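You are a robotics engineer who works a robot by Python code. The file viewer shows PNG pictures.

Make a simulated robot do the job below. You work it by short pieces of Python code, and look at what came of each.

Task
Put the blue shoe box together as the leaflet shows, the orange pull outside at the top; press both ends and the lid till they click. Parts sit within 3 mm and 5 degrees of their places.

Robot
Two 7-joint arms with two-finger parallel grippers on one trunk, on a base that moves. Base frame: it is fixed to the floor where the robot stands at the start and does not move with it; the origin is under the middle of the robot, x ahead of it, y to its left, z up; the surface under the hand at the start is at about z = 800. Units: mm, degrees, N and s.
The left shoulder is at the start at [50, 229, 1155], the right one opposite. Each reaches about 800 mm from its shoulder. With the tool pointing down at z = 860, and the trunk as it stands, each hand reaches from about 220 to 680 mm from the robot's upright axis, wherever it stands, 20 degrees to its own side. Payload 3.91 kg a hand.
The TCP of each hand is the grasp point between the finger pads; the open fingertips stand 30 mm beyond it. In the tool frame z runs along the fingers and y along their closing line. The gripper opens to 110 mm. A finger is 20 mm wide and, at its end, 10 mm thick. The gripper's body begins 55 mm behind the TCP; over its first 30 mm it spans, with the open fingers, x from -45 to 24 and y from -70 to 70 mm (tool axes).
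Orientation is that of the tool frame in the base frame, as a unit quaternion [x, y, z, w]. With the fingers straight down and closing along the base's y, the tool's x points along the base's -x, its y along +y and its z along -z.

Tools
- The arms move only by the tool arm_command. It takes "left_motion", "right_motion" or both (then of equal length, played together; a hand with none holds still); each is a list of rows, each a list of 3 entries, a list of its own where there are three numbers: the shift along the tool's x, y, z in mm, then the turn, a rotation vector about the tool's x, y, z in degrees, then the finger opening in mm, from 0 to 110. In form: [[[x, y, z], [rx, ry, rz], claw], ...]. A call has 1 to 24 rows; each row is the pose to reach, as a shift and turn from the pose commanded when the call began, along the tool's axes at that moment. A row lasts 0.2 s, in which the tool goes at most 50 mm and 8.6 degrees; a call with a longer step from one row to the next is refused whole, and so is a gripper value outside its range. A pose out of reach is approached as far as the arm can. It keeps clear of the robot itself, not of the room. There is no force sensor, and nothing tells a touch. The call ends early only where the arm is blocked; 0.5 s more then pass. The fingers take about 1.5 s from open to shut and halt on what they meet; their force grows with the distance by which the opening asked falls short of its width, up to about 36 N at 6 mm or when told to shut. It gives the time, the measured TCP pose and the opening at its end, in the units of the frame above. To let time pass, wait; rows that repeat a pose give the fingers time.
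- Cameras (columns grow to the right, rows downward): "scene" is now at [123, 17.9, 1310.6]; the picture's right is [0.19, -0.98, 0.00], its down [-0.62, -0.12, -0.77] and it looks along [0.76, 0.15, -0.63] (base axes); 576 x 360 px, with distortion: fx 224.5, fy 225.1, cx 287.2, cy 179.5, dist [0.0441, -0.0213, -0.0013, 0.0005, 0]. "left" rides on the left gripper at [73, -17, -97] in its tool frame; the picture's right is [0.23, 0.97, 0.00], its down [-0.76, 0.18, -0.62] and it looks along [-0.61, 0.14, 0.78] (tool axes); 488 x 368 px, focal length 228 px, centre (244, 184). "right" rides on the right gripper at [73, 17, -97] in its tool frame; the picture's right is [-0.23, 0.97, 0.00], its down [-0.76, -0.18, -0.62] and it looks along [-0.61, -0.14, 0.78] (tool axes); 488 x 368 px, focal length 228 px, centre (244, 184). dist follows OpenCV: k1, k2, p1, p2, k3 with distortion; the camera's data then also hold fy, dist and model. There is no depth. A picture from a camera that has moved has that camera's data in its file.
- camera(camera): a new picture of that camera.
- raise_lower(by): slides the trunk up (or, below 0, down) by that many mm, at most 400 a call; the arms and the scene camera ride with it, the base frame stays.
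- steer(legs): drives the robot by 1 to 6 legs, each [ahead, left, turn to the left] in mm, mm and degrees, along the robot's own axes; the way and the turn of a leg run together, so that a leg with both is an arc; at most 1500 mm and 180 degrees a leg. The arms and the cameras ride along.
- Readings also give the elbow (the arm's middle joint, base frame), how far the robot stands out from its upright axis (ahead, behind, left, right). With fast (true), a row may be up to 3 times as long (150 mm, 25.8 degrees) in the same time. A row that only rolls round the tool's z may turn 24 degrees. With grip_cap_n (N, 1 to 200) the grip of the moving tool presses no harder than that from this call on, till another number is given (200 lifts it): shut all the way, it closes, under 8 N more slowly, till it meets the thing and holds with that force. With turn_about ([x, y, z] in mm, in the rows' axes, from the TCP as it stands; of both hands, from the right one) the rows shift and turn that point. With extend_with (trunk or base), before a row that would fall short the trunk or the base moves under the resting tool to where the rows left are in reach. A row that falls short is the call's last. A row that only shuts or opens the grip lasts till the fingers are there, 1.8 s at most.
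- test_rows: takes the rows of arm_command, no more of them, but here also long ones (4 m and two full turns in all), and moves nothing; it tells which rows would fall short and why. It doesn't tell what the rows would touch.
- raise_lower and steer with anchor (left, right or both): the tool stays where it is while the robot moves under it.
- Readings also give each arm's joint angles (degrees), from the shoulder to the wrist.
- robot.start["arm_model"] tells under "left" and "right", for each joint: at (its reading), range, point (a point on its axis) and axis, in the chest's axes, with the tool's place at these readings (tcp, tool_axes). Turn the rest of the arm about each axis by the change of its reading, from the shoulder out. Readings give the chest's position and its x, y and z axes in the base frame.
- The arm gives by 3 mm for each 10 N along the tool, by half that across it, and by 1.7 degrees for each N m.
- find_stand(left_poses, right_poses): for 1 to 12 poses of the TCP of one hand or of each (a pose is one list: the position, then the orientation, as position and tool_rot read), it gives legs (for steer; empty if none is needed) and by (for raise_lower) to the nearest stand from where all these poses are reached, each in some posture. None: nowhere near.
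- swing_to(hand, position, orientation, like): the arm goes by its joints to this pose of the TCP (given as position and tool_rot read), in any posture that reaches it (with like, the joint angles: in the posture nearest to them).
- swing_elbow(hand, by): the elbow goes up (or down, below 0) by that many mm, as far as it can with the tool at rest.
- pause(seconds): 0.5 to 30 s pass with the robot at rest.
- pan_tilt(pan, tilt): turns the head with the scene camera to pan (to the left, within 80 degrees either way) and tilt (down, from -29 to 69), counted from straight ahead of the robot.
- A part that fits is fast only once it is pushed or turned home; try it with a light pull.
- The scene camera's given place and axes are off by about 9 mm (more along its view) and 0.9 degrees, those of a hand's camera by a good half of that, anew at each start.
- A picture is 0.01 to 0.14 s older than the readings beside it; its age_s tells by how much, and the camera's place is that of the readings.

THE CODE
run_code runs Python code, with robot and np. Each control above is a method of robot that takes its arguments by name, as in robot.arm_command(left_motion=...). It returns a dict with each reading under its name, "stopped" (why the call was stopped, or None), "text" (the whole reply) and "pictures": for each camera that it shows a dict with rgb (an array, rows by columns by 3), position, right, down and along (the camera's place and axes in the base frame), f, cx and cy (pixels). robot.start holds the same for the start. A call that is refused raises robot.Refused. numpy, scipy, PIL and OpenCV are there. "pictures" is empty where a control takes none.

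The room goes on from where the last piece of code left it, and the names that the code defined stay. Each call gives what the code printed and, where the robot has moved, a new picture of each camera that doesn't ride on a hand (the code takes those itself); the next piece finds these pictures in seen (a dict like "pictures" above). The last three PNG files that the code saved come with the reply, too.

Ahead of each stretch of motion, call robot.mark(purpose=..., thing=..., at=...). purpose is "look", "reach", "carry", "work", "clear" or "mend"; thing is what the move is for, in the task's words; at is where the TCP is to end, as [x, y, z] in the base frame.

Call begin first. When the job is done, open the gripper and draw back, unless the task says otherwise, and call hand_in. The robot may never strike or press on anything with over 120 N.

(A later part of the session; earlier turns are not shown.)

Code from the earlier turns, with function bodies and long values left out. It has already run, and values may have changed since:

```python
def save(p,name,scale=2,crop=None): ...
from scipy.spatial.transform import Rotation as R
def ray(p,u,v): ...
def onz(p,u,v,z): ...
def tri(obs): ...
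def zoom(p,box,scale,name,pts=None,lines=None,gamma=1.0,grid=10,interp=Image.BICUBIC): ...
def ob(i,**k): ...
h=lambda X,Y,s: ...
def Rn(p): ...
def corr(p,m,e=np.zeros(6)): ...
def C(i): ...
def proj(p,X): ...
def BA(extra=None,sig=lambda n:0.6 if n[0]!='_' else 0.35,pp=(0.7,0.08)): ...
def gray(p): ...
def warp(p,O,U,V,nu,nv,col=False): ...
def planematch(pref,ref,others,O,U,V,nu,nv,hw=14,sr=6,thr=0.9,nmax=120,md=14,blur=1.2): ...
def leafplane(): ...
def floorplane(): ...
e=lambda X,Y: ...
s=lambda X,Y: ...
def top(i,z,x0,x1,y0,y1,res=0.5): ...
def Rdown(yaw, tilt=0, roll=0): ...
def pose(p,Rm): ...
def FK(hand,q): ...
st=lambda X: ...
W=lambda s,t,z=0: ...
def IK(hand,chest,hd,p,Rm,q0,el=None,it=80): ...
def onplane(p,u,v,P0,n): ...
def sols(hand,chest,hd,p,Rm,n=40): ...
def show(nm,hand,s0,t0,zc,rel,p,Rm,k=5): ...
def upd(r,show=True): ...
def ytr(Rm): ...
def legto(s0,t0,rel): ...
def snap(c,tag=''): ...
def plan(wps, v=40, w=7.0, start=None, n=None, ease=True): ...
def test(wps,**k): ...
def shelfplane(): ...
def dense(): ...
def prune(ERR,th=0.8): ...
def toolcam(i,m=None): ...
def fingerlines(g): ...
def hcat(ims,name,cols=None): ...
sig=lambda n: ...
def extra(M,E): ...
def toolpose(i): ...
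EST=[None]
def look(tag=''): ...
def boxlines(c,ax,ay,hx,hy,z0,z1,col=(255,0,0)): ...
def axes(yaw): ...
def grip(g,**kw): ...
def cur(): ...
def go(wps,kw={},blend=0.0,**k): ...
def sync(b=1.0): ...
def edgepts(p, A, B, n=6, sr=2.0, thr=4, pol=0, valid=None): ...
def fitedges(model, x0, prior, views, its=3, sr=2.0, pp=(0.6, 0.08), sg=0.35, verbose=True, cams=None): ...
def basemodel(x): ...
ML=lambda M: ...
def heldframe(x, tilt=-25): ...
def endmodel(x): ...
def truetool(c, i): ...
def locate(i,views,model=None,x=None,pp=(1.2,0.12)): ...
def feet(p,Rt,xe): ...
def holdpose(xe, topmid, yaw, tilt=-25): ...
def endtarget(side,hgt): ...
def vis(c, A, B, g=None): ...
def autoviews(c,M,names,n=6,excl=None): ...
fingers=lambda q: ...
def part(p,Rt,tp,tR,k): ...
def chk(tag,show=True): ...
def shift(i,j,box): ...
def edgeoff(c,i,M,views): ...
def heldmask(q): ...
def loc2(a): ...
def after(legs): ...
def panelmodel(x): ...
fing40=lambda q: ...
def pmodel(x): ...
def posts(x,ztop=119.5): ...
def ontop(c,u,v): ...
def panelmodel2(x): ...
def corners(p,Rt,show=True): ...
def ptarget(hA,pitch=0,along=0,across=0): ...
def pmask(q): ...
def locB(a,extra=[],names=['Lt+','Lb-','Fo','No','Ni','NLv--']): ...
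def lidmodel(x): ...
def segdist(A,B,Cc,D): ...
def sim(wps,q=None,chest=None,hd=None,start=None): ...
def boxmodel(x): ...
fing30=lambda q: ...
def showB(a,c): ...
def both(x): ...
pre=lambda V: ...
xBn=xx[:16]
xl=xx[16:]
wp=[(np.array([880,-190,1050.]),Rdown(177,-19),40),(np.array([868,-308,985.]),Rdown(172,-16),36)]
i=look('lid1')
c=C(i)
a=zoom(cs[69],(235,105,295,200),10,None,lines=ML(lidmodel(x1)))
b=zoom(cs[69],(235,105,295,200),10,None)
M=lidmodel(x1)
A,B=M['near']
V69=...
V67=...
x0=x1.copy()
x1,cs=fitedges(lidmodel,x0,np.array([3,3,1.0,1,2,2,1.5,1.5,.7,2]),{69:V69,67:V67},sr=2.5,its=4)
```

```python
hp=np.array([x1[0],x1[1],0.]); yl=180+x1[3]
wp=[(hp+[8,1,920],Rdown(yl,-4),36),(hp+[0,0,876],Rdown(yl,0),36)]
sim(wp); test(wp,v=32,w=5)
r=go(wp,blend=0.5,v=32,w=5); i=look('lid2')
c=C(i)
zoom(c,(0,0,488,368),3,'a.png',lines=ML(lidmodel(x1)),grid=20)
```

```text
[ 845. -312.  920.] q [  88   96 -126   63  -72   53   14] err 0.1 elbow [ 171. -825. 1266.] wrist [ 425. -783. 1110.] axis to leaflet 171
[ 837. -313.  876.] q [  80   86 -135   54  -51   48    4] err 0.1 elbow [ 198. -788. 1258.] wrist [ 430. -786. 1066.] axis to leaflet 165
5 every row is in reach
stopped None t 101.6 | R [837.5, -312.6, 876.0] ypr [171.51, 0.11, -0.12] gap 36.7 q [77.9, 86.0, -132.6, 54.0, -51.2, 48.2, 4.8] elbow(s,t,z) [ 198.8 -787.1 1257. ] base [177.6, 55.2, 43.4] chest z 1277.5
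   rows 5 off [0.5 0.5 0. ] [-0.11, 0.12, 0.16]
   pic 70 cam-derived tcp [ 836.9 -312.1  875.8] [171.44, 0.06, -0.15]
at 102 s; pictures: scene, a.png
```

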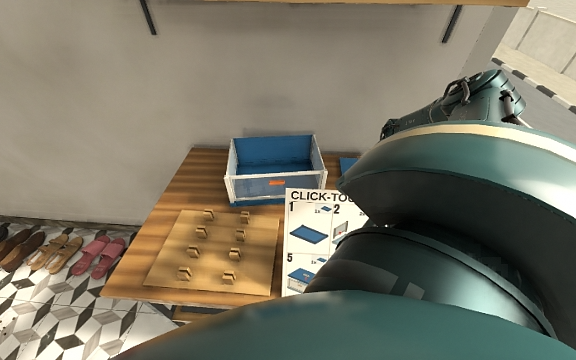

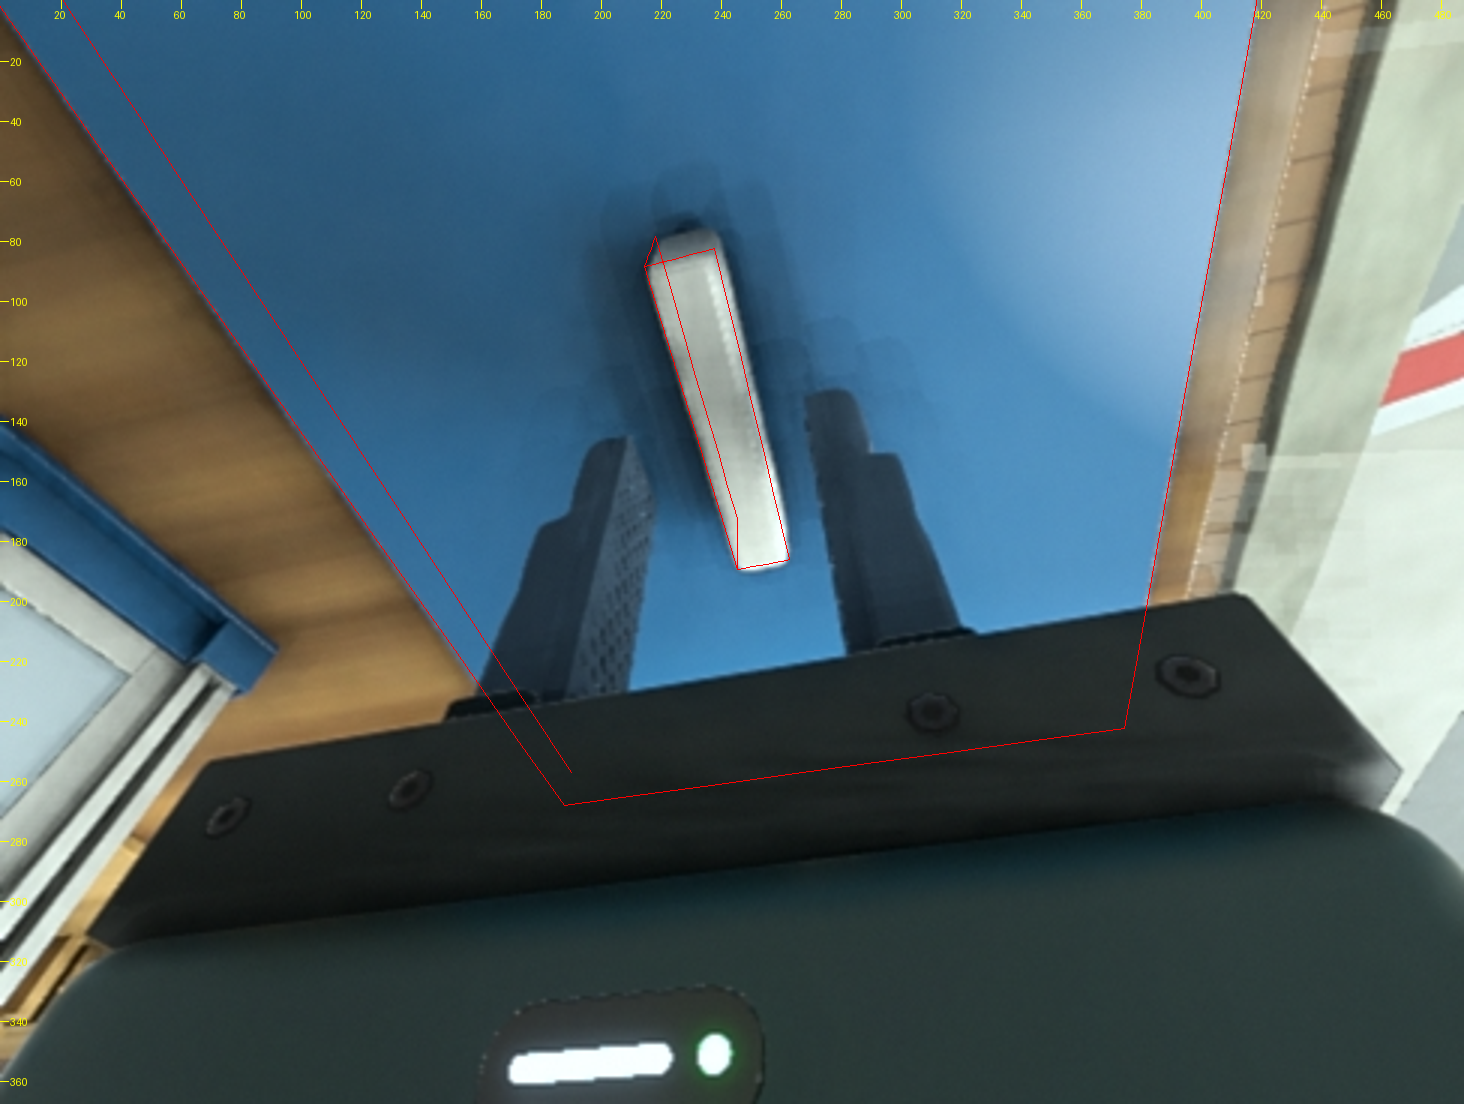

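```python
def lidmodel(x):
    cx,cy,zt,yaw,hl,hw,Hh,gl,gw,sk=x[:10]; ax,ay=axes(yaw); c=np.array([cx,cy,zt]); Z=np.array([0,0,1.]); Pn=lambda a,b,z:c+a*ax+b*ay+z*Z
    return dict(far=(Pn(hl,hw,0),Pn(hl,-hw,0)),near=(Pn(-hl,hw,0),Pn(-hl,-hw,0)),left=(Pn(hl,hw,0),Pn(-hl,hw,0)),right=(Pn(hl,-hw,0),Pn(-hl,-hw,0)),leftb=(Pn(hl,hw,-sk),Pn(-hl,hw,-sk)),
      hfar=(Pn(gl,gw,Hh),Pn(gl,-gw,Hh)),hnear=(Pn(-gl,gw,Hh),Pn(-gl,-gw,Hh)),hleft=(Pn(gl,gw,Hh),Pn(-gl,gw,Hh)),hright=(Pn(gl,-gw,Hh),Pn(-gl,-gw,Hh)),hleftb=(Pn(gl,gw,0),Pn(-gl,gw,0)),hrightb=(Pn(gl,-gw,0),Pn(-gl,-gw,0)),hfarb=(Pn(gl,gw,0),Pn(gl,-gw,0)),hvf=(Pn(gl,gw,Hh),Pn(gl,gw,0)),hvn=(Pn(-gl,gw,Hh),Pn(-gl,gw,0)))
M=lidmodel(x1); c=C(70)
for nm in ['left','right']:
    A,B=M[nm]; print(nm,[(round(float(f),2),proj(c,A+f*(B-A))[0].round().tolist()) for f in np.arange(.25,.85,.08)])
V70=[('left',0.32,0.74,10),('right',0.33,0.72,10),('hnear',0.2,0.8,2),('hleft',0.1,0.9,5),('hfarb',0.25,0.85,2),('hrightb',0.05,0.6,3)]
V67=[('far',0.02,0.3,4),('left',0.02,0.7,8),('near',0.74,0.9,2),('hfar',0.2,0.8,1),('hnear',0.2,0.8,1),('hright',0.05,0.95,4)]
V69=[('far',0.02,0.28,4),('left',0.02,0.48,8),('right',0.12,0.62,8),('hnear',0.2,0.8,1),('hright',0.05,0.95,4),('hleft',0.1,0.9,4)]
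x2,cs=fitedges(lidmodel,x1,np.array([3,3,1.0,1,2,2,1.5,1.5,.7,2]),{70:V70,69:V69,67:V67},sr=2.0,its=4)
a=zoom(cs[70],(205,65,275,200),8,None,lines=ML(lidmodel(x2)))
b=zoom(cs[70],(205,65,275,200),8,None)
hcat([a,b],'a.png')
print(truetool(cs[70],70)[0],ytr(truetool(cs[70],70)[1]))
```

```text
left [(0.25, [31.0, 46.0]), (0.33, [62.0, 90.0]), (0.41, [87.0, 126.0]), (0.49, [108.0, 156.0]), (0.57, [126.0, 181.0]), (0.65, [141.0, 202.0]), (0.73, [154.0, 221.0]), (0.81, [166.0, 237.0])]
right [(0.25, [434.0, -85.0]), (0.33, [421.0, -12.0]), (0.41, [410.0, 45.0]), (0.49, [402.0, 89.0]), (0.57, [396.0, 125.0]), (0.65, [390.0, 155.0]), (0.73, [386.0, 181.0]), (0.81, [382.0, 202.0])]
x [836.59, -313.1, 814.58, -8.67, 169.61, 114.01, 23.15, 39.63, 7.03, 16.62] 
sd [0.48, 0.43, 0.61, 0.08, 0.39, 0.28, 0.45, 0.26, 0.1, 2.0]
 pic 70 [0.21, 0.03, -0.43, -0.07, -0.03, -0.0] {'left': (10, 0.04), 'right': (9, -0.04), 'hnear': (2, 0.09), 'hleft': (5, -0.12), 'hfarb': (2, -0.03), 'hrightb': (3, 0.14)}
 pic 69 [0.07, 0.0, 0.41, -0.01, -0.0, 0.01] {'far': (4, 0.02), 'left': (8, 0.01), 'right': (8, 0.02), 'hnear': (1, -0.13), 'hright': (4, -0.57), 'hleft': (4, 0.21)}
 pic 67 [-0.26, -0.04, -0.08, -0.0, 0.04, -0.03] {'far': (4, -0.07), 'left': (8, 0.01), 'near': (2, -0.08), 'hfar': (1, 0.41), 'hnear': (1, -0.02), 'hright': (4, -0.04)}
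[ 837.2 -312.1  875.3] [171.4   0.   -0.2]
at 102 s; pictures: a.png
```

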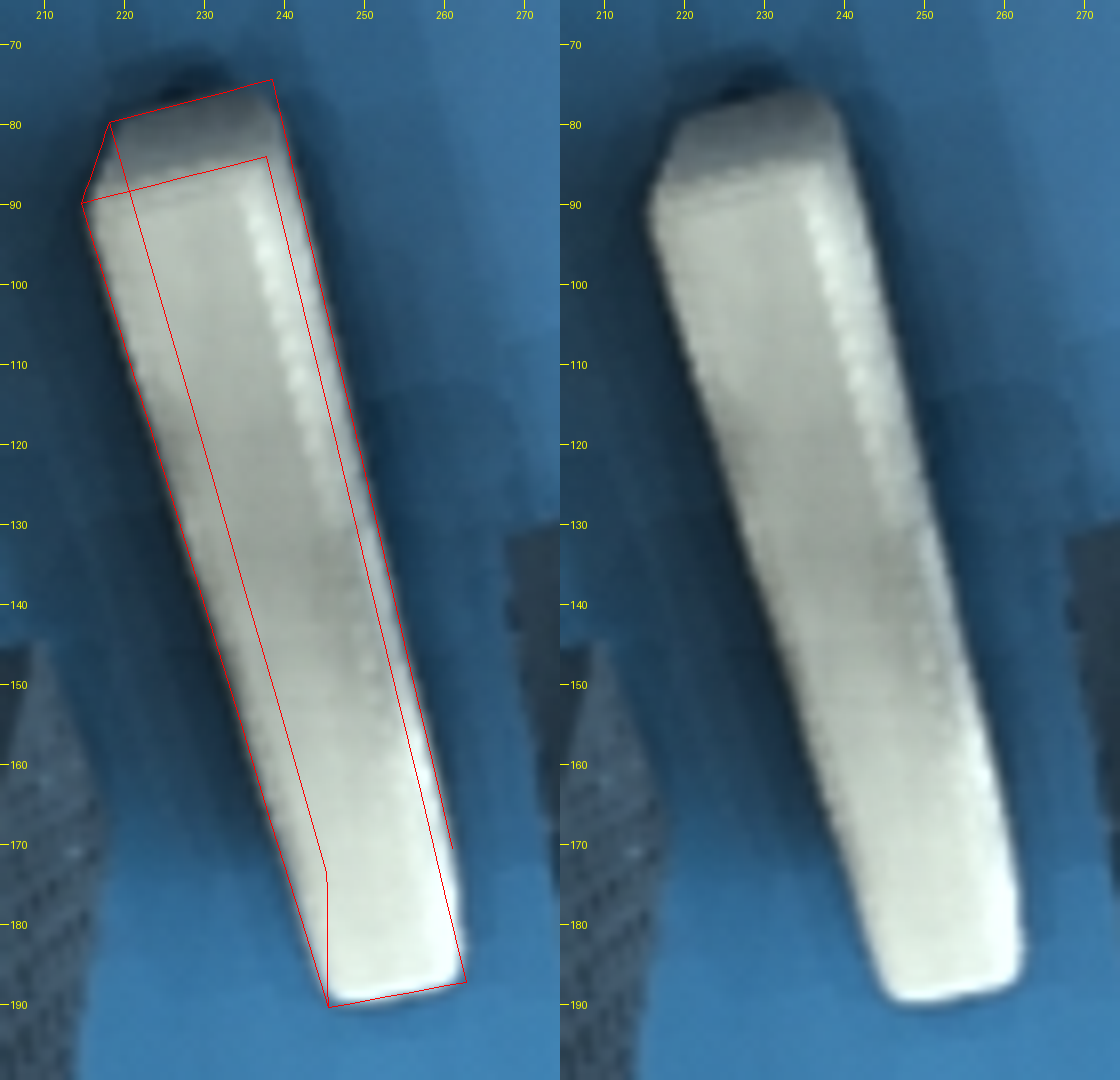

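```python
sync(0.8)
hp=np.array([x2[0],x2[1],0.]); yl=180+x2[3]
r=go([(hp+[0,0,847.5],Rdown(yl,0),26)],v=12); i=look('lid3')
V71=[('left',0.40,0.72,8),('right',0.44,0.72,8),('hfarb',0.25,0.85,2),('hnear',0.25,0.75,2),('hleft',0.05,0.35,3)]
p,Rt,c=locate(i,V71,lidmodel,x2)
print('rel',p-hp)
zoom(c,(0,0,488,368),3,'a.png',lines=ML(lidmodel(x2)),grid=20)
```

```text
CMD [ 837.2 -312.4  875.9] [171.46, 0.07, -0.13]
stopped None t 103.1 | R [836.6, -313.4, 849.1] ypr [171.51, 0.22, -0.13] gap 25.9 q [65.1, 80.8, -128.2, 48.0, -40.1, 45.4, -1.2] elbow(s,t,z) [ 206.8 -768.7 1239.1] base [177.6, 55.2, 43.4] chest z 1277.0
   rows 4 off [ 0.  -0.3  1.6] [-0.1, 0.24, 0.18]
   pic 71 cam-derived tcp [ 835.7 -313.6  847.6] [171.49, 0.22, -0.22]
x [836.59, -313.1, 814.58, -8.67, 169.61, 114.01, 23.15, 39.63, 7.03, 16.62] 
sd [0.0, 0.0, 0.0, 0.0, 0.0, 0.0, 0.0, 0.0, 0.0, 0.0]
 pic 71 [1.41, 0.06, -0.19, -0.04, -0.06, -0.06] {'left': (8, 0.04), 'right': (8, -0.06), 'hfarb': (2, 0.06), 'hnear': (2, -0.03), 'hleft': (3, -0.03)}
tool [ 837.2 -313.5  847.3] [171.43, 0.16, -0.25]
rel [  0.6  -0.4 847.3]
at 103 s; pictures: scene, a.png
```

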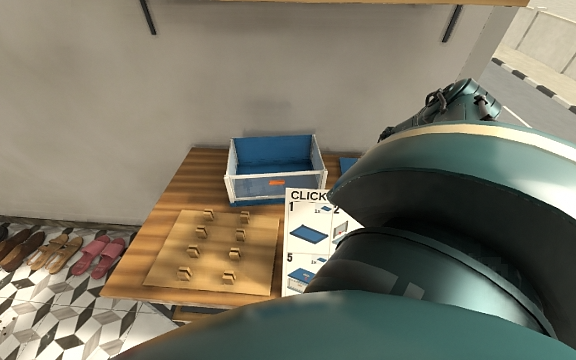

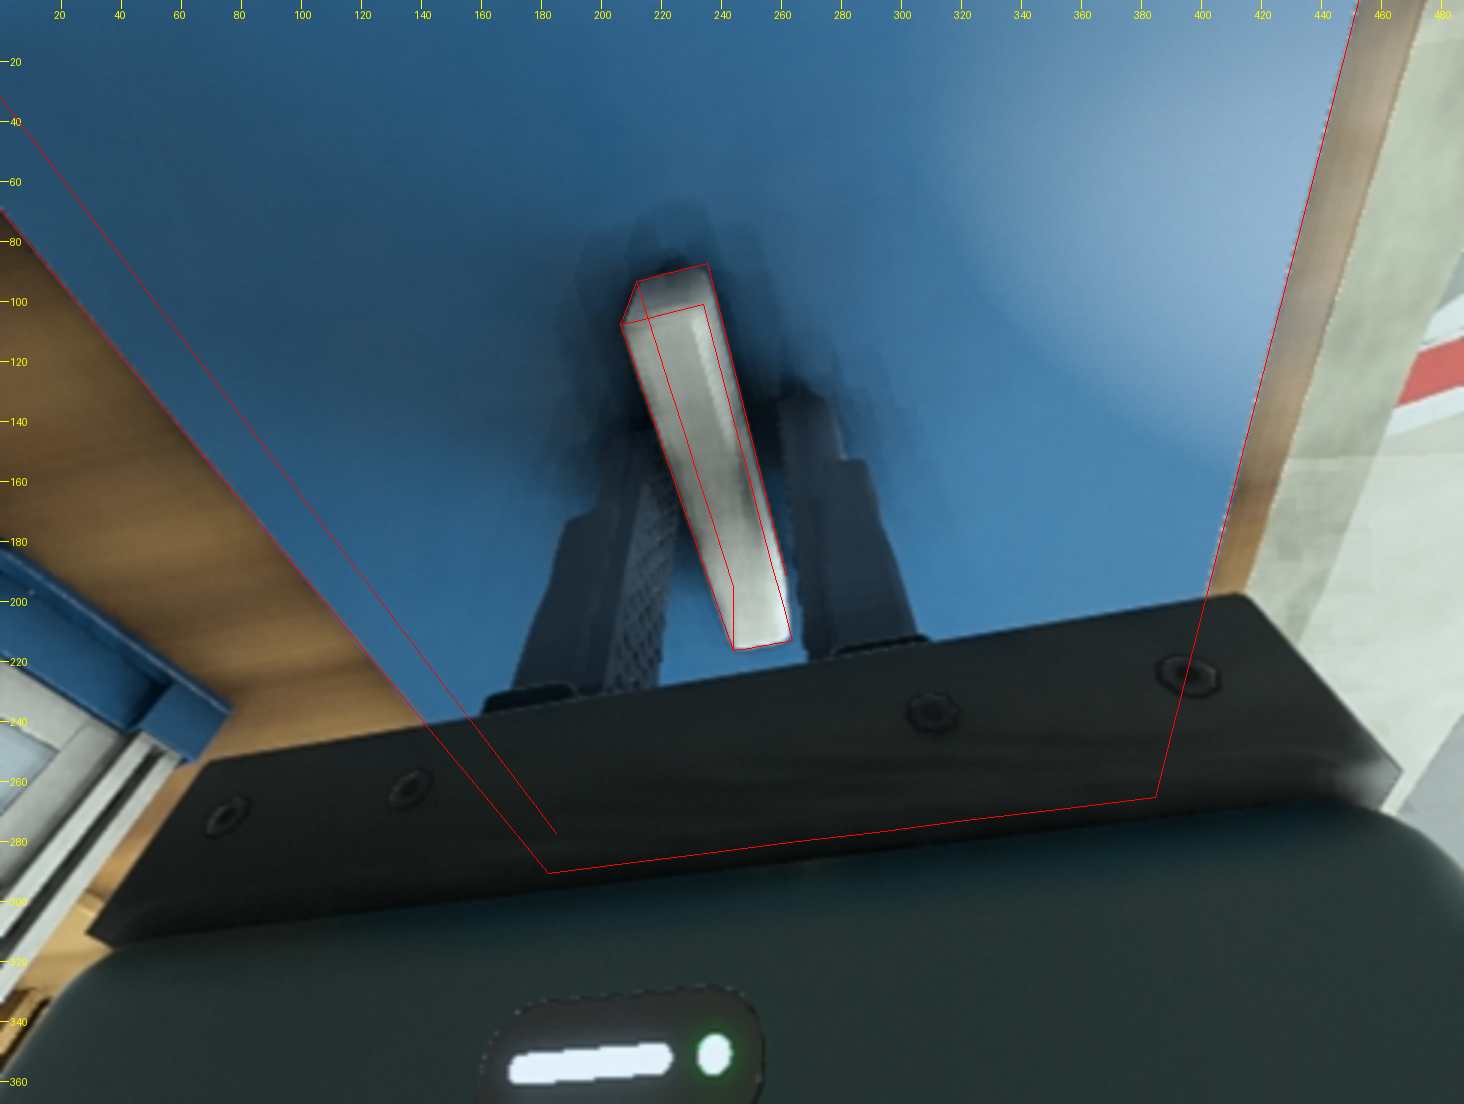

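```python
r=grip(0,grip_cap_n=200); i=look('lid4')
p,Rt,c=locate(i,V71,lidmodel,x2)
print('rel',p-hp)
zoom(c,(0,0,488,368),3,'a.png',lines=ML(lidmodel(x2)),grid=20)
```

```text
stopped None t 103.6 | R [836.7, -313.1, 849.1] ypr [171.51, 0.11, -0.01] gap 13.3 q [65.1, 80.8, -128.2, 48.1, -40.1, 45.4, -1.2] elbow(s,t,z) [ 206.8 -768.7 1239.1] base [177.6, 55.2, 43.4] chest z 1277.0
   pic 72 cam-derived tcp [ 835.8 -313.2  847.6] [171.49, 0.22, -0.19]
x [836.59, -313.1, 814.58, -8.67, 169.61, 114.01, 23.15, 39.63, 7.03, 16.62] 
sd [0.0, 0.0, 0.0, 0.0, 0.0, 0.0, 0.0, 0.0, 0.0, 0.0]
 pic 72 [-0.92, 1.05, -0.17, -0.03, -0.05, -0.08] {'left': (8, 0.01), 'right': (8, -0.07), 'hfarb': (1, -0.0), 'hnear': (1, -0.09), 'hleft': (3, -0.09)}
tool [ 835.  -312.2  847.4] [171.41, 0.17, -0.21]
rel [ -1.6   0.9 847.4]
at 104 s; pictures: scene, a.png
```

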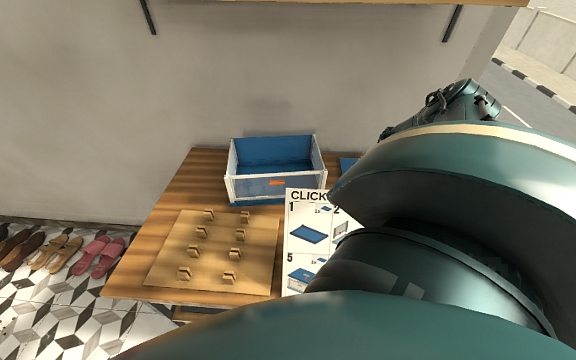

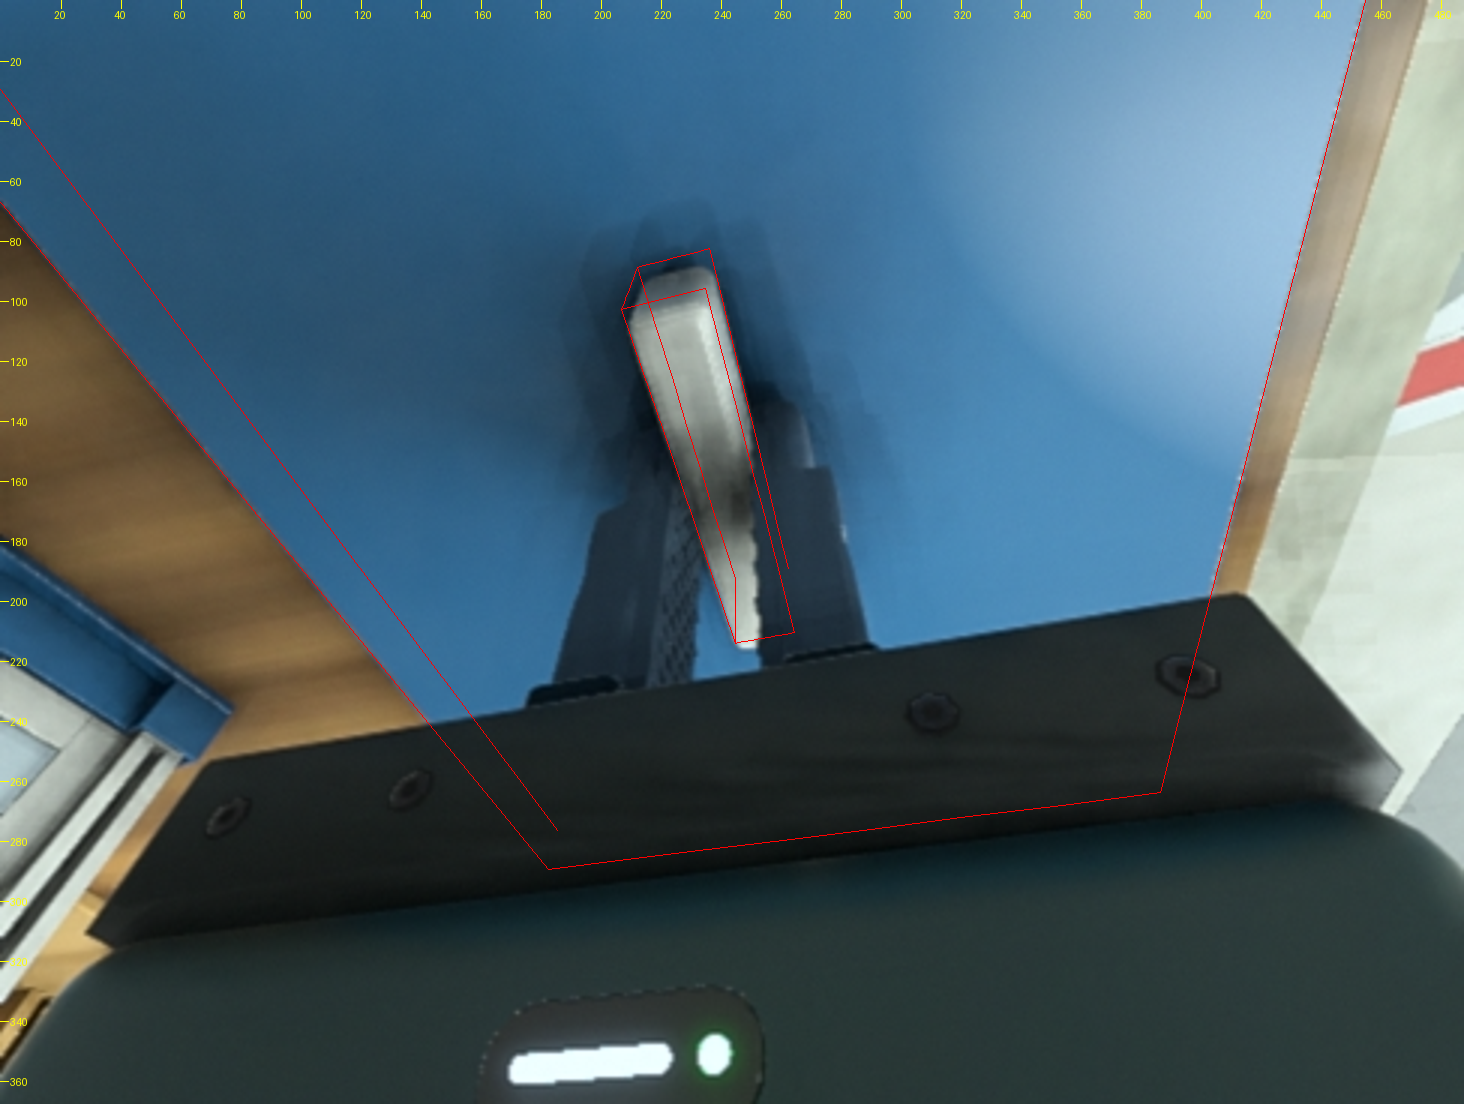

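```python
LD=x2.copy(); LD[:4]=0
R0l=R.from_euler('x',180,degrees=True)
def inhand(h):
    Rl=R.from_rotvec(np.radians(h[3:6]))*R0l; M=lidmodel(LD)
    return {k:(h[:3]+Rl.apply(a),h[:3]+Rl.apply(b)) for k,(a,b) in M.items()}
VH=[('left',0.40,0.72,8),('right',0.44,0.72,8),('hfarb',0.25,0.85,3),('hnear',0.12,0.42,2),('hleft',0.05,0.35,3),('hrightb',0.05,0.25,2)]
def fithand(i,h0,prior=np.array([2,2,2,1,1,1.]),V=None,sr=2.0):
    h,_=fitedges(inhand,h0,prior,{i:V or VH},cams={i:toolcam(i)},pp=(1e-3,1e-4),its=4,sr=sr); return h
h0=np.array([-0.6,0,32.7,0,0,0.])
h71=fithand(71,h0); h72=fithand(72,h71+[0,-1,0,0,0,0])
a=zoom(toolcam(72),(195,75,275,225),7,None,lines=ML(inhand(h72)));b=zoom(toolcam(72),(195,75,275,225),7,None); hcat([a,b],'a.png')
```

```text
x [-0.64, -0.5, 32.8, 0.26, 0.1, -0.02] 
sd [0.12, 0.1, 0.1, 0.08, 0.17, 0.14]
 pic 71 [0.0, 0.0, -0.0, -0.0, -0.0, -0.0] {'left': (8, 0.02), 'right': (8, -0.02), 'hfarb': (3, 0.01), 'hnear': (2, -0.09), 'hleft': (3, -0.13), 'hrightb': (2, 0.42)}
x [-0.71, 0.54, 32.85, 0.23, 0.03, -0.07] 
sd [0.11, 0.1, 0.1, 0.08, 0.17, 0.14]
 pic 72 [0.0, -0.0, -0.0, 0.0, 0.0, 0.0] {'left': (8, -0.01), 'right': (8, -0.01), 'hfarb': (3, -0.06), 'hnear': (2, 0.05), 'hleft': (3, -0.11), 'hrightb': (2, 0.33)}
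at 104 s; pictures: a.png
```

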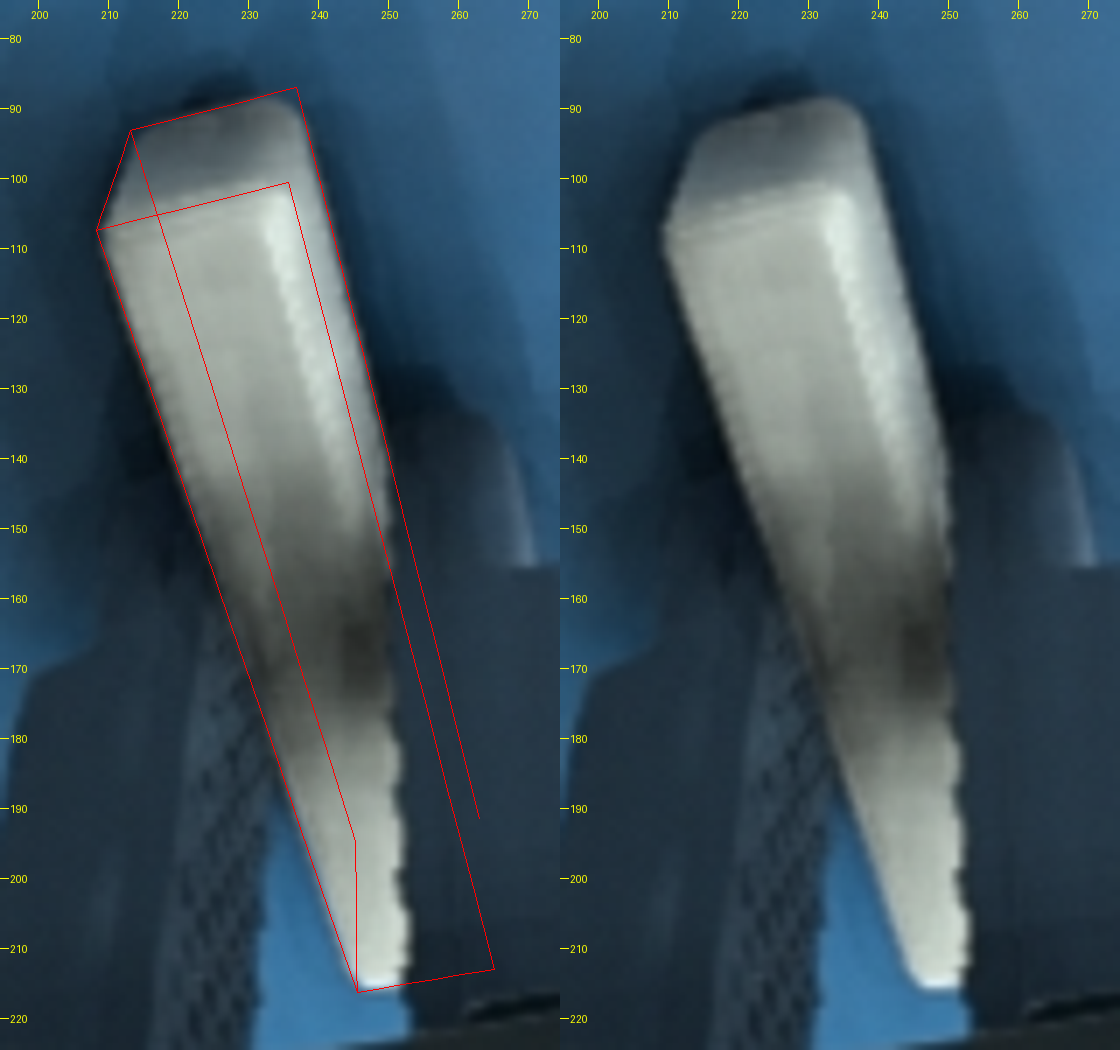

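```python
hh=h72.copy()
def lidtarget(cx,cy,ztop,yaw,h):
    # tool pose that puts the lid level with its top centre at (cx,cy,ztop); yaw: lid long axis
    Rw=R.from_euler('z',yaw,degrees=True); Rl=R.from_rotvec(np.radians(h[3:6]))*R0l
    Rt=Rw*Rl.inv(); return np.array([cx,cy,ztop])-Rt.apply(h[:3]),Rt
BX=np.array([909.9,55.2]); BY=91.1
tp,tR=lidtarget(BX[0],BX[1],972,BY,hh); print(tp,ytr(tR))
print('table far edge',[st(onz(C(69),u,v,798)).round().tolist() for u,v in [(10,27),(50,15),(90,3)]])
p0,R0=cur()
wp=[(p0+[-2,0,90],Rdown(171.4,0),0),(W(412,-765,1012),Rdown(178,0),0),(W(405,-640,1022),Rdown(215,0),0),(W(428,-490,1020),Rdown(255,0),0),(tp,tR,0)]
rows=plan(wp,v=36,w=6.5); print(len(rows))
for rw in rows:
    p=p0+R0.apply(rw[0]); Rt=R0*R.from_rotvec(np.radians(rw[1]))
    cs_=np.array([p+Rt.apply([a*169.6,b*114,49.5]) for a in(1,-1) for b in (1,-1)]); S=np.array([st(k) for k in cs_])
    print(p.round(),round(float(ytr(Rt)[0])),'s',S[:,0].min().round(),S[:,0].max().round(),'ymax',cs_[:,1].max().round(),'zbot',cs_[:,2].min().round())
sim(wp); test(wp,v=36,w=6.5)
```

```text
[ 909.2   55.9 1004.8] [271.    0.   -0.2]
table far edge [[637.0, -512.0, 798.0], [636.0, -569.0, 798.0], [635.0, -622.0, 798.0]]
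21
[ 837. -313.  865.] 171 s 260.0 599.0 ymax -175.0 zbot 816.0
[ 836. -313.  899.] 171 s 259.0 599.0 ymax -175.0 zbot 850.0
[ 835. -313.  933.] 171 s 258.0 598.0 ymax -175.0 zbot 884.0
[ 830. -308.  972.] 174 s 248.0 597.0 ymax -177.0 zbot 922.0
[ 823. -296. 1006.] 177 s 235.0 593.0 ymax -172.0 zbot 957.0
[ 822. -282. 1014.] 181 s 224.0 598.0 ymax -164.0 zbot 964.0
[ 823. -265. 1017.] 188 s 215.0 604.0 ymax -129.0 zbot 967.0
[ 825. -244. 1019.] 194 s 208.0 608.0 ymax -93.0 zbot 970.0
[ 827. -221. 1021.] 200 s 203.0 610.0 ymax -56.0 zbot 971.0
[ 830. -198. 1022.] 206 s 201.0 610.0 ymax -21.0 zbot 972.0
[ 833. -175. 1022.] 212 s 202.0 608.0 ymax 12.0 zbot 972.0
[ 836. -153. 1022.] 219 s 206.0 604.0 ymax 42.0 zbot 972.0
[ 841. -132. 1022.] 225 s 214.0 600.0 ymax 68.0 zbot 972.0
[ 847. -111. 1022.] 231 s 225.0 594.0 ymax 93.0 zbot 972.0
[ 854.  -89. 1021.] 237 s 240.0 587.0 ymax 115.0 zbot 972.0
[ 862.  -67. 1021.] 243 s 257.0 580.0 ymax 136.0 zbot 972.0
[ 871.  -43. 1021.] 249 s 277.0 570.0 ymax 156.0 zbot 971.0
[ 880.  -18. 1020.] 256 s 298.0 559.0 ymax 175.0 zbot 970.0
[ 890.   10. 1016.] 262 s 320.0 550.0 ymax 194.0 zbot 966.0
[ 903.   40. 1009.] 268 s 310.0 575.0 ymax 214.0 zbot 959.0
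[ 909.   56. 1005.] 271 s 306.0 587.0 ymax 228.0 zbot 955.0
[ 835. -313.  938.] q [  82   97 -116   64  -72   60   14] err 0.1 elbow [ 167. -830. 1271.] wrist [ 428. -786. 1128.] axis to leaflet 155
[ 822. -290. 1012.] q [  85  105 -101   77  -85   75   16] err 0.0 elbow [ 137. -859. 1279.] wrist [ 412. -765. 1202.] axis to leaflet 179
[ 834. -165. 1022.] q [ 86  95 -98  86 -89  78  -1] err 0.0 elbow [ 174. -822. 1275.] wrist [ 405. -640. 1212.] axis to leaflet 197
[ 879.  -21. 1020.] q [ 86  72 -97  73 -88  79 -31] err 0.1 elbow [ 233. -712. 1267.] wrist [ 428. -490. 1210.] axis to leaflet 204
[ 909.   56. 1005.] q [ 84  56 -97  56 -86  78 -48] err 0.1 elbow [ 246. -626. 1255.] wrist [ 446. -410. 1195.] axis to leaflet 196
21 every row is in reach
at 104 s; pictures: scene
```

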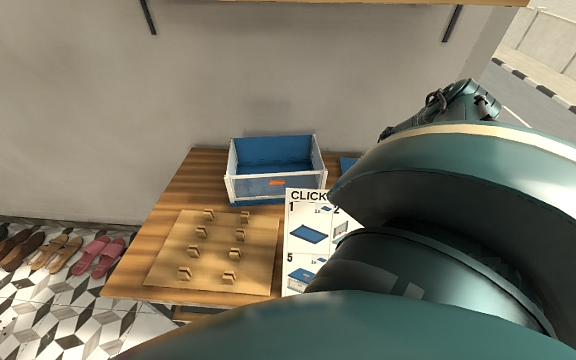

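```python
wp=[(p0+[-1,0,90],Rdown(171.4,0),0),(W(418,-765,1012),Rdown(178,0),0),(W(411,-640,1022),Rdown(215,0),0),(W(430,-490,1020),Rdown(255,0),0),(tp+[0,0,2],tR,0)]
robot.mark(purpose='carry',thing='lid',at=[909.2,55.9,977])
r=go(wp,v=36,w=6.5,blend=0.5); i=look('lid5'); j=snap('scene','lid5')
h=fithand(i,hh)
zoom(C(i),(0,0,488,368),3,'a.png',grid=20)
zoom(C(j),(205,110,345,215),10,'b.png')
```

```text
stopped None t 108.1 | R [909.8, 58.3, 1007.9] ypr [270.73, -0.08, -0.41] gap 13.3 q [80.4, 56.2, -90.1, 55.8, -90.0, 79.9, -47.9] elbow(s,t,z) [ 245.8 -624.8 1248.4] base [177.6, 55.2, 43.4] chest z 1280.8
   rows 20 off [0.6 2.4 1.1] [0.11, -0.17, -0.3]
   pic 73 cam-derived tcp [ 908.9   56.7 1008.7] [270.83, -0.19, -0.32]
x [-0.71, 0.49, 33.09, 0.22, 0.49, 0.02] 
sd [0.12, 0.1, 0.11, 0.09, 0.18, 0.15]
 pic 73 [-0.0, 0.0, -0.0, -0.0, -0.0, -0.0] {'left': (8, -0.1), 'right': (8, -0.01), 'hfarb': (3, -0.04), 'hnear': (1, 0.24), 'hleft': (3, -0.2), 'hrightb': (2, 0.38)}
at 108 s; pictures: scene, a.png, b.png
```

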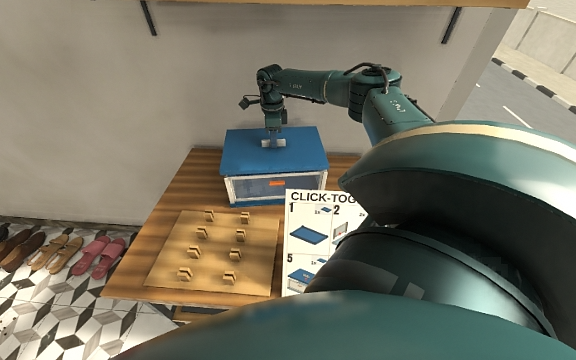

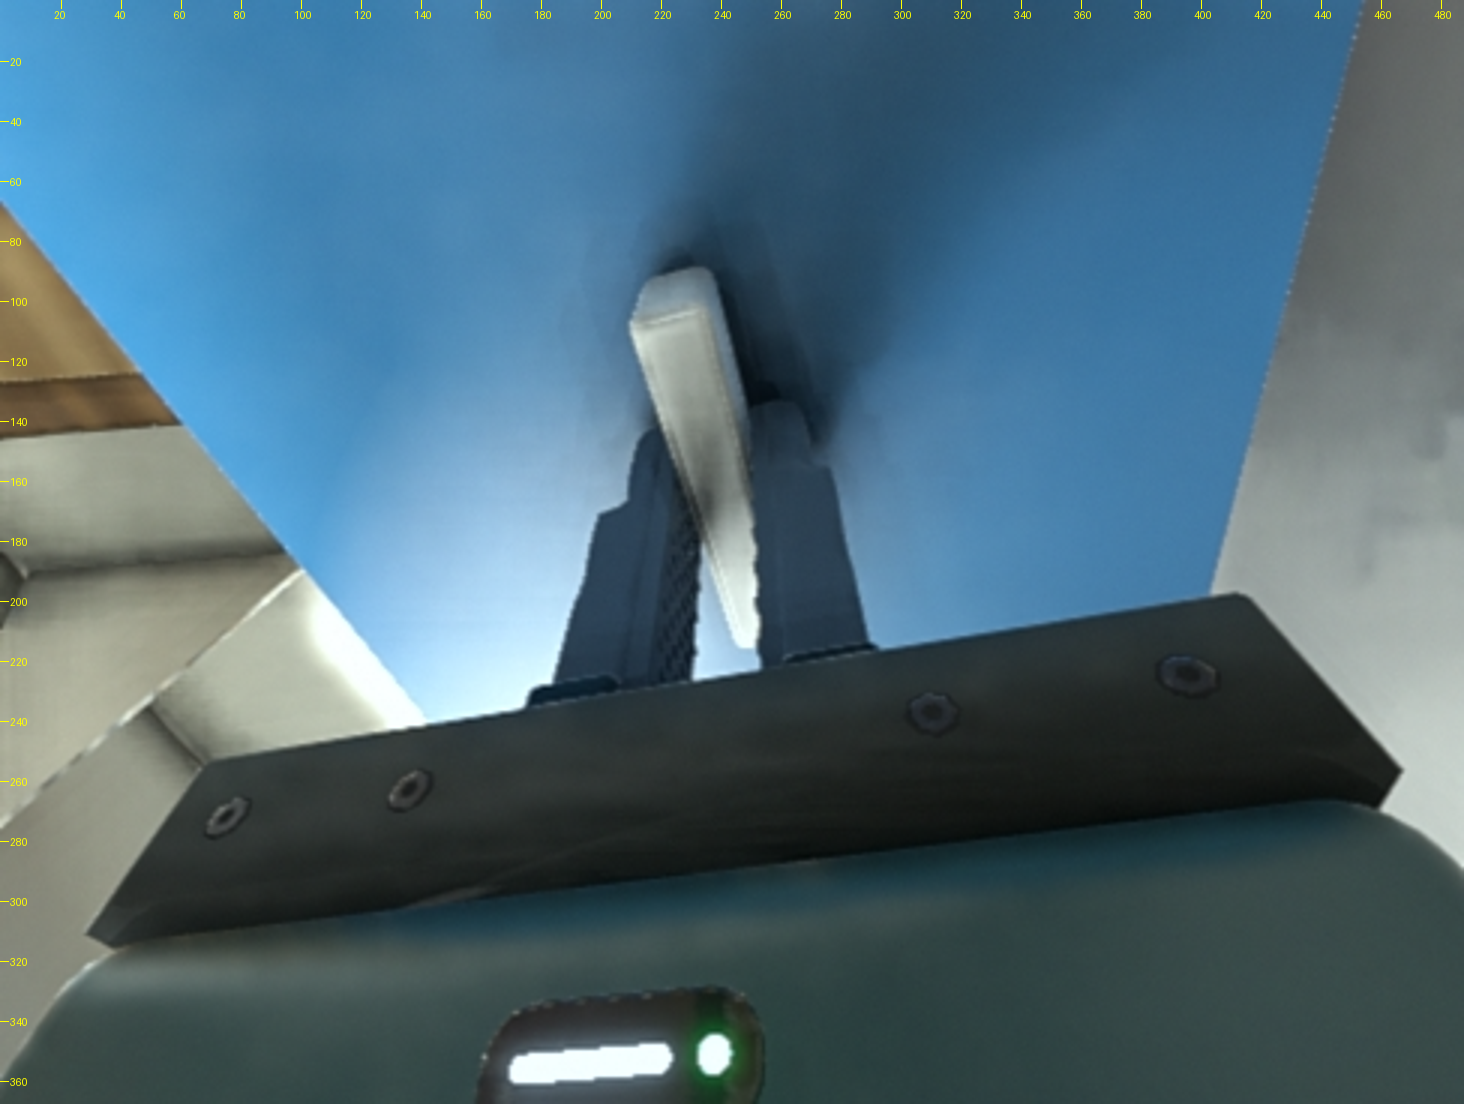

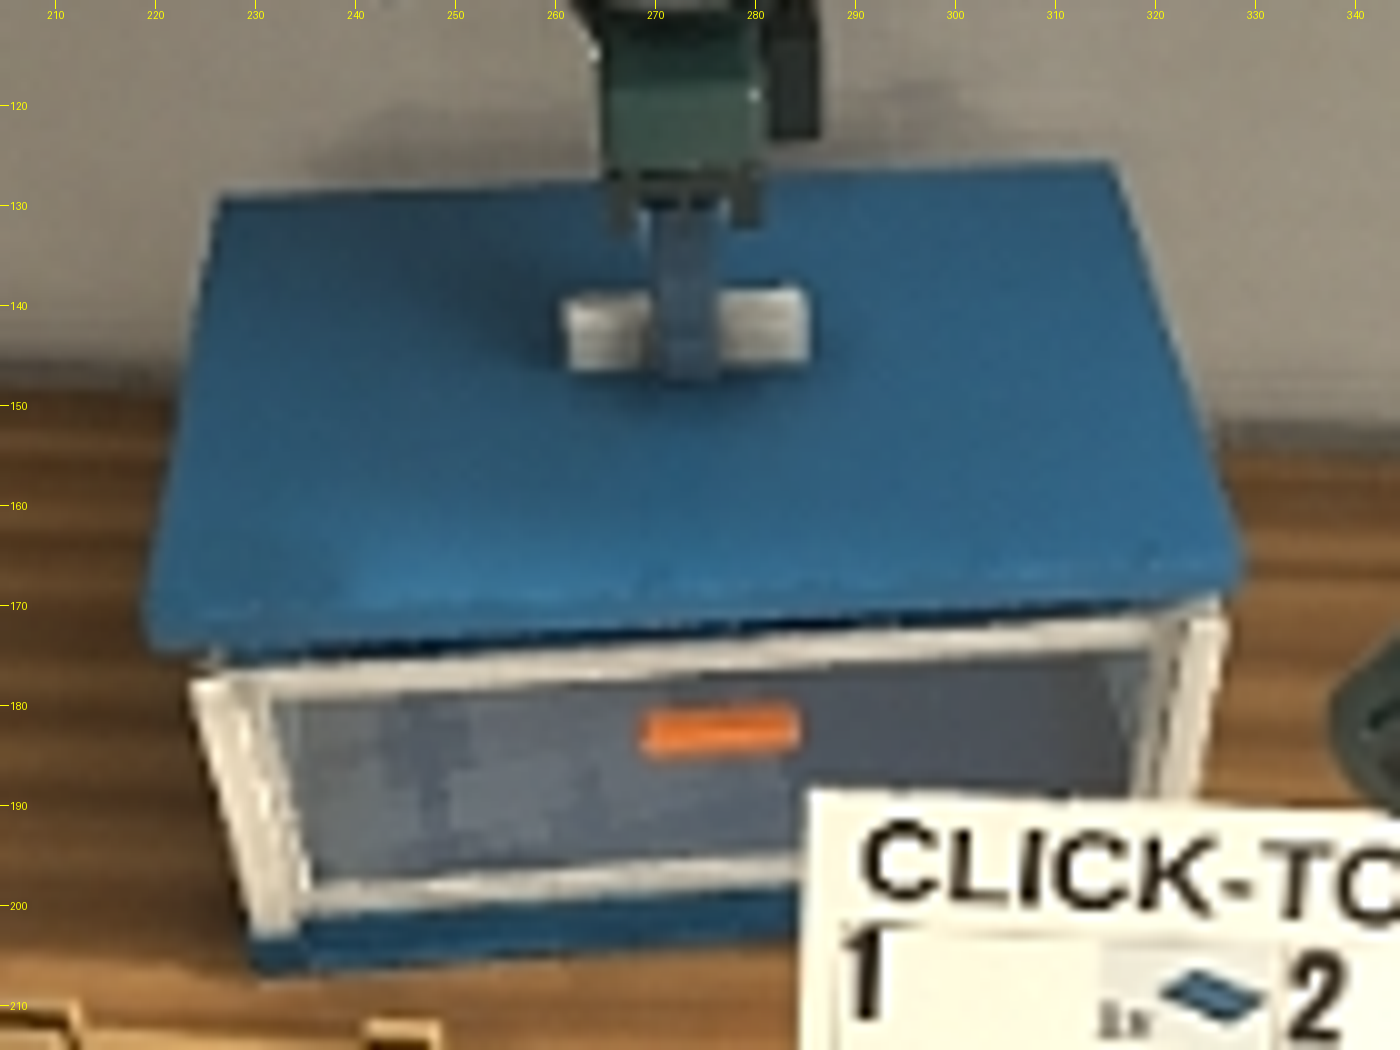

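```python
MB=boxmodel(xBn); print(list(MB))
def lid6(z):
    # z: top centre xyz, rotvec (deg) on top of yaw BY
    Rw=R.from_rotvec(np.radians(z[3:6]))*R.from_euler('z',BY,degrees=True); hl,hw,sk=LD[4],LD[5],(z[6] if len(z)>6 else LD[9])
    P=lambda a,b,c:z[:3]+Rw.apply([a*hl,b*hw,c])   # a:+ = left (+y), b:+ = near (-x)
    return dict(lN=(P(1,1,0),P(-1,1,0)),lNb=(P(1,1,-sk),P(-1,1,-sk)),lF=(P(1,-1,0),P(-1,-1,0)),lL=(P(1,1,0),P(1,-1,0)),lR=(P(-1,1,0),P(-1,-1,0)),lvL=(P(1,1,0),P(1,1,-sk)),lvR=(P(-1,1,0),P(-1,1,-sk)))
def lidpose(p,Rt,h):
    Rl=R.from_rotvec(np.radians(h[3:6]))*R0l; Rw=Rt*Rl
    return np.r_[p+Rt.apply(h[:3]),np.degrees((Rw*R.from_euler('z',-BY,degrees=True)).as_rotvec())]
z5=lidpose(EST[0][1],EST[0][2],h); print('lid by readings',np.round(z5,2))
a=zoom(C(74),(205,110,345,215),10,'a.png',lines=ML(lid6(z5))+[(a,b,(0,255,0)) for k,(a,b) in MB.items() if k[0] in 'NP'])
a=zoom(C(68),(205,110,345,215),10,'b.png',lines=[(a,b,(0,255,0)) for k,(a,b) in MB.items()])
for V in VH: print(V[0],[round(e[4],2) for e in edgepts(toolcam(72),*[inhand(h72)[V[0]][0]+f*(inhand(h72)[V[0]][1]-inhand(h72)[V[0]][0]) for f in V[1:3]],V[3])],[round(e[4],2) for e in edgepts(toolcam(73),*[inhand(h72)[V[0]][0]+f*(inhand(h72)[V[0]][1]-inhand(h72)[V[0]][0]) for f in V[1:3]],V[3])])
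```

```text
['Fo', 'Fi', 'No', 'Ni', 'Lo', 'Li', 'Ro', 'Ri', 'FL+x', 'FL-x', 'FL+y', 'FL-y', 'FLin+x', 'FLin-x', 'FLin+y', 'FLin-y', 'FR+x', 'FR-x', 'FR+y', 'FR-y', 'FRin+x', 'FRin-x', 'FRin+y', 'FRin-y', 'NL+x', 'NL-x', 'NL+y', 'NL-y', 'NLin+x', 'NLin-x', 'NLin+y', 'NLin-y', 'NR+x', 'NR-x', 'NR+y', 'NR-y', 'NRin+x', 'NRin-x', 'NRin+y', 'NRin-y', 'Lt+', 'Lt-', 'Lb+', 'Lb-', 'FLv++', 'FLv+-', 'FLfl+', 'FLfi+', 'FLe++', 'FLe-+', 'FLv-+', 'FLv--', 'FLfl-', 'FLfi-', 'FLe+-', 'FLe--', 'NLv++', 'NLv+-', 'NLfl+', 'NLfi+', 'NLe++', 'NLe-+', 'NLv-+', 'NLv--', 'NLfl-', 'NLfi-', 'NLe+-', 'NLe--', 'Rt+', 'Rt-', 'Rb+', 'Rb-', 'FRv++', 'FRv+-', 'FRfl+', 'FRfi+', 'FRe++', 'FRe-+', 'FRv-+', 'FRv--', 'FRfl-', 'FRfi-', 'FRe+-', 'FRe--', 'NRv++', 'NRv+-', 'NRfl+', 'NRfi+', 'NRe++', 'NRe-+', 'NRv-+', 'NRv--', 'NRfl-', 'NRfi-', 'NRe+-', 'NRe--', 'Bt+', 'Bt-', 'Pt+', 'Pt-']
lid by readings [910.   56.9 975.2   0.6  -0.1  -0.3]
left [np.float64(0.03), np.float64(-0.07), np.float64(-0.02), np.float64(0.01), np.float64(-0.05), np.float64(0.15), np.float64(0.03), np.float64(-0.13)] [np.float64(-0.13), np.float64(0.1), np.float64(0.13), np.float64(-0.6), np.float64(-0.64), np.float64(-0.67), np.float64(-0.51)]
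right [np.float64(-0.03), np.float64(0.12), np.float64(-0.13), np.float64(-0.04), np.float64(-0.16), np.float64(0.01), np.float64(0.03), np.float64(0.14)] [np.float64(-0.11), np.float64(0.23), np.float64(0.63), np.float64(0.66), np.float64(0.71), np.float64(0.72), np.float64(0.74), np.float64(0.83)]
hfarb [np.float64(-0.09), np.float64(-0.06), np.float64(0.09)] [np.float64(-0.02), np.float64(-0.08), np.float64(0.08)]
hnear [np.float64(-0.08)] [np.float64(-0.15)]
hleft [np.float64(-0.22), np.float64(-0.11), np.float64(-0.09)] [np.float64(-0.26), np.float64(-0.19), np.float64(0.03)]
hrightb [np.float64(0.33), np.float64(0.34)] [np.float64(0.4), np.float64(0.37)]
at 108 s; pictures: a.png, b.png
```

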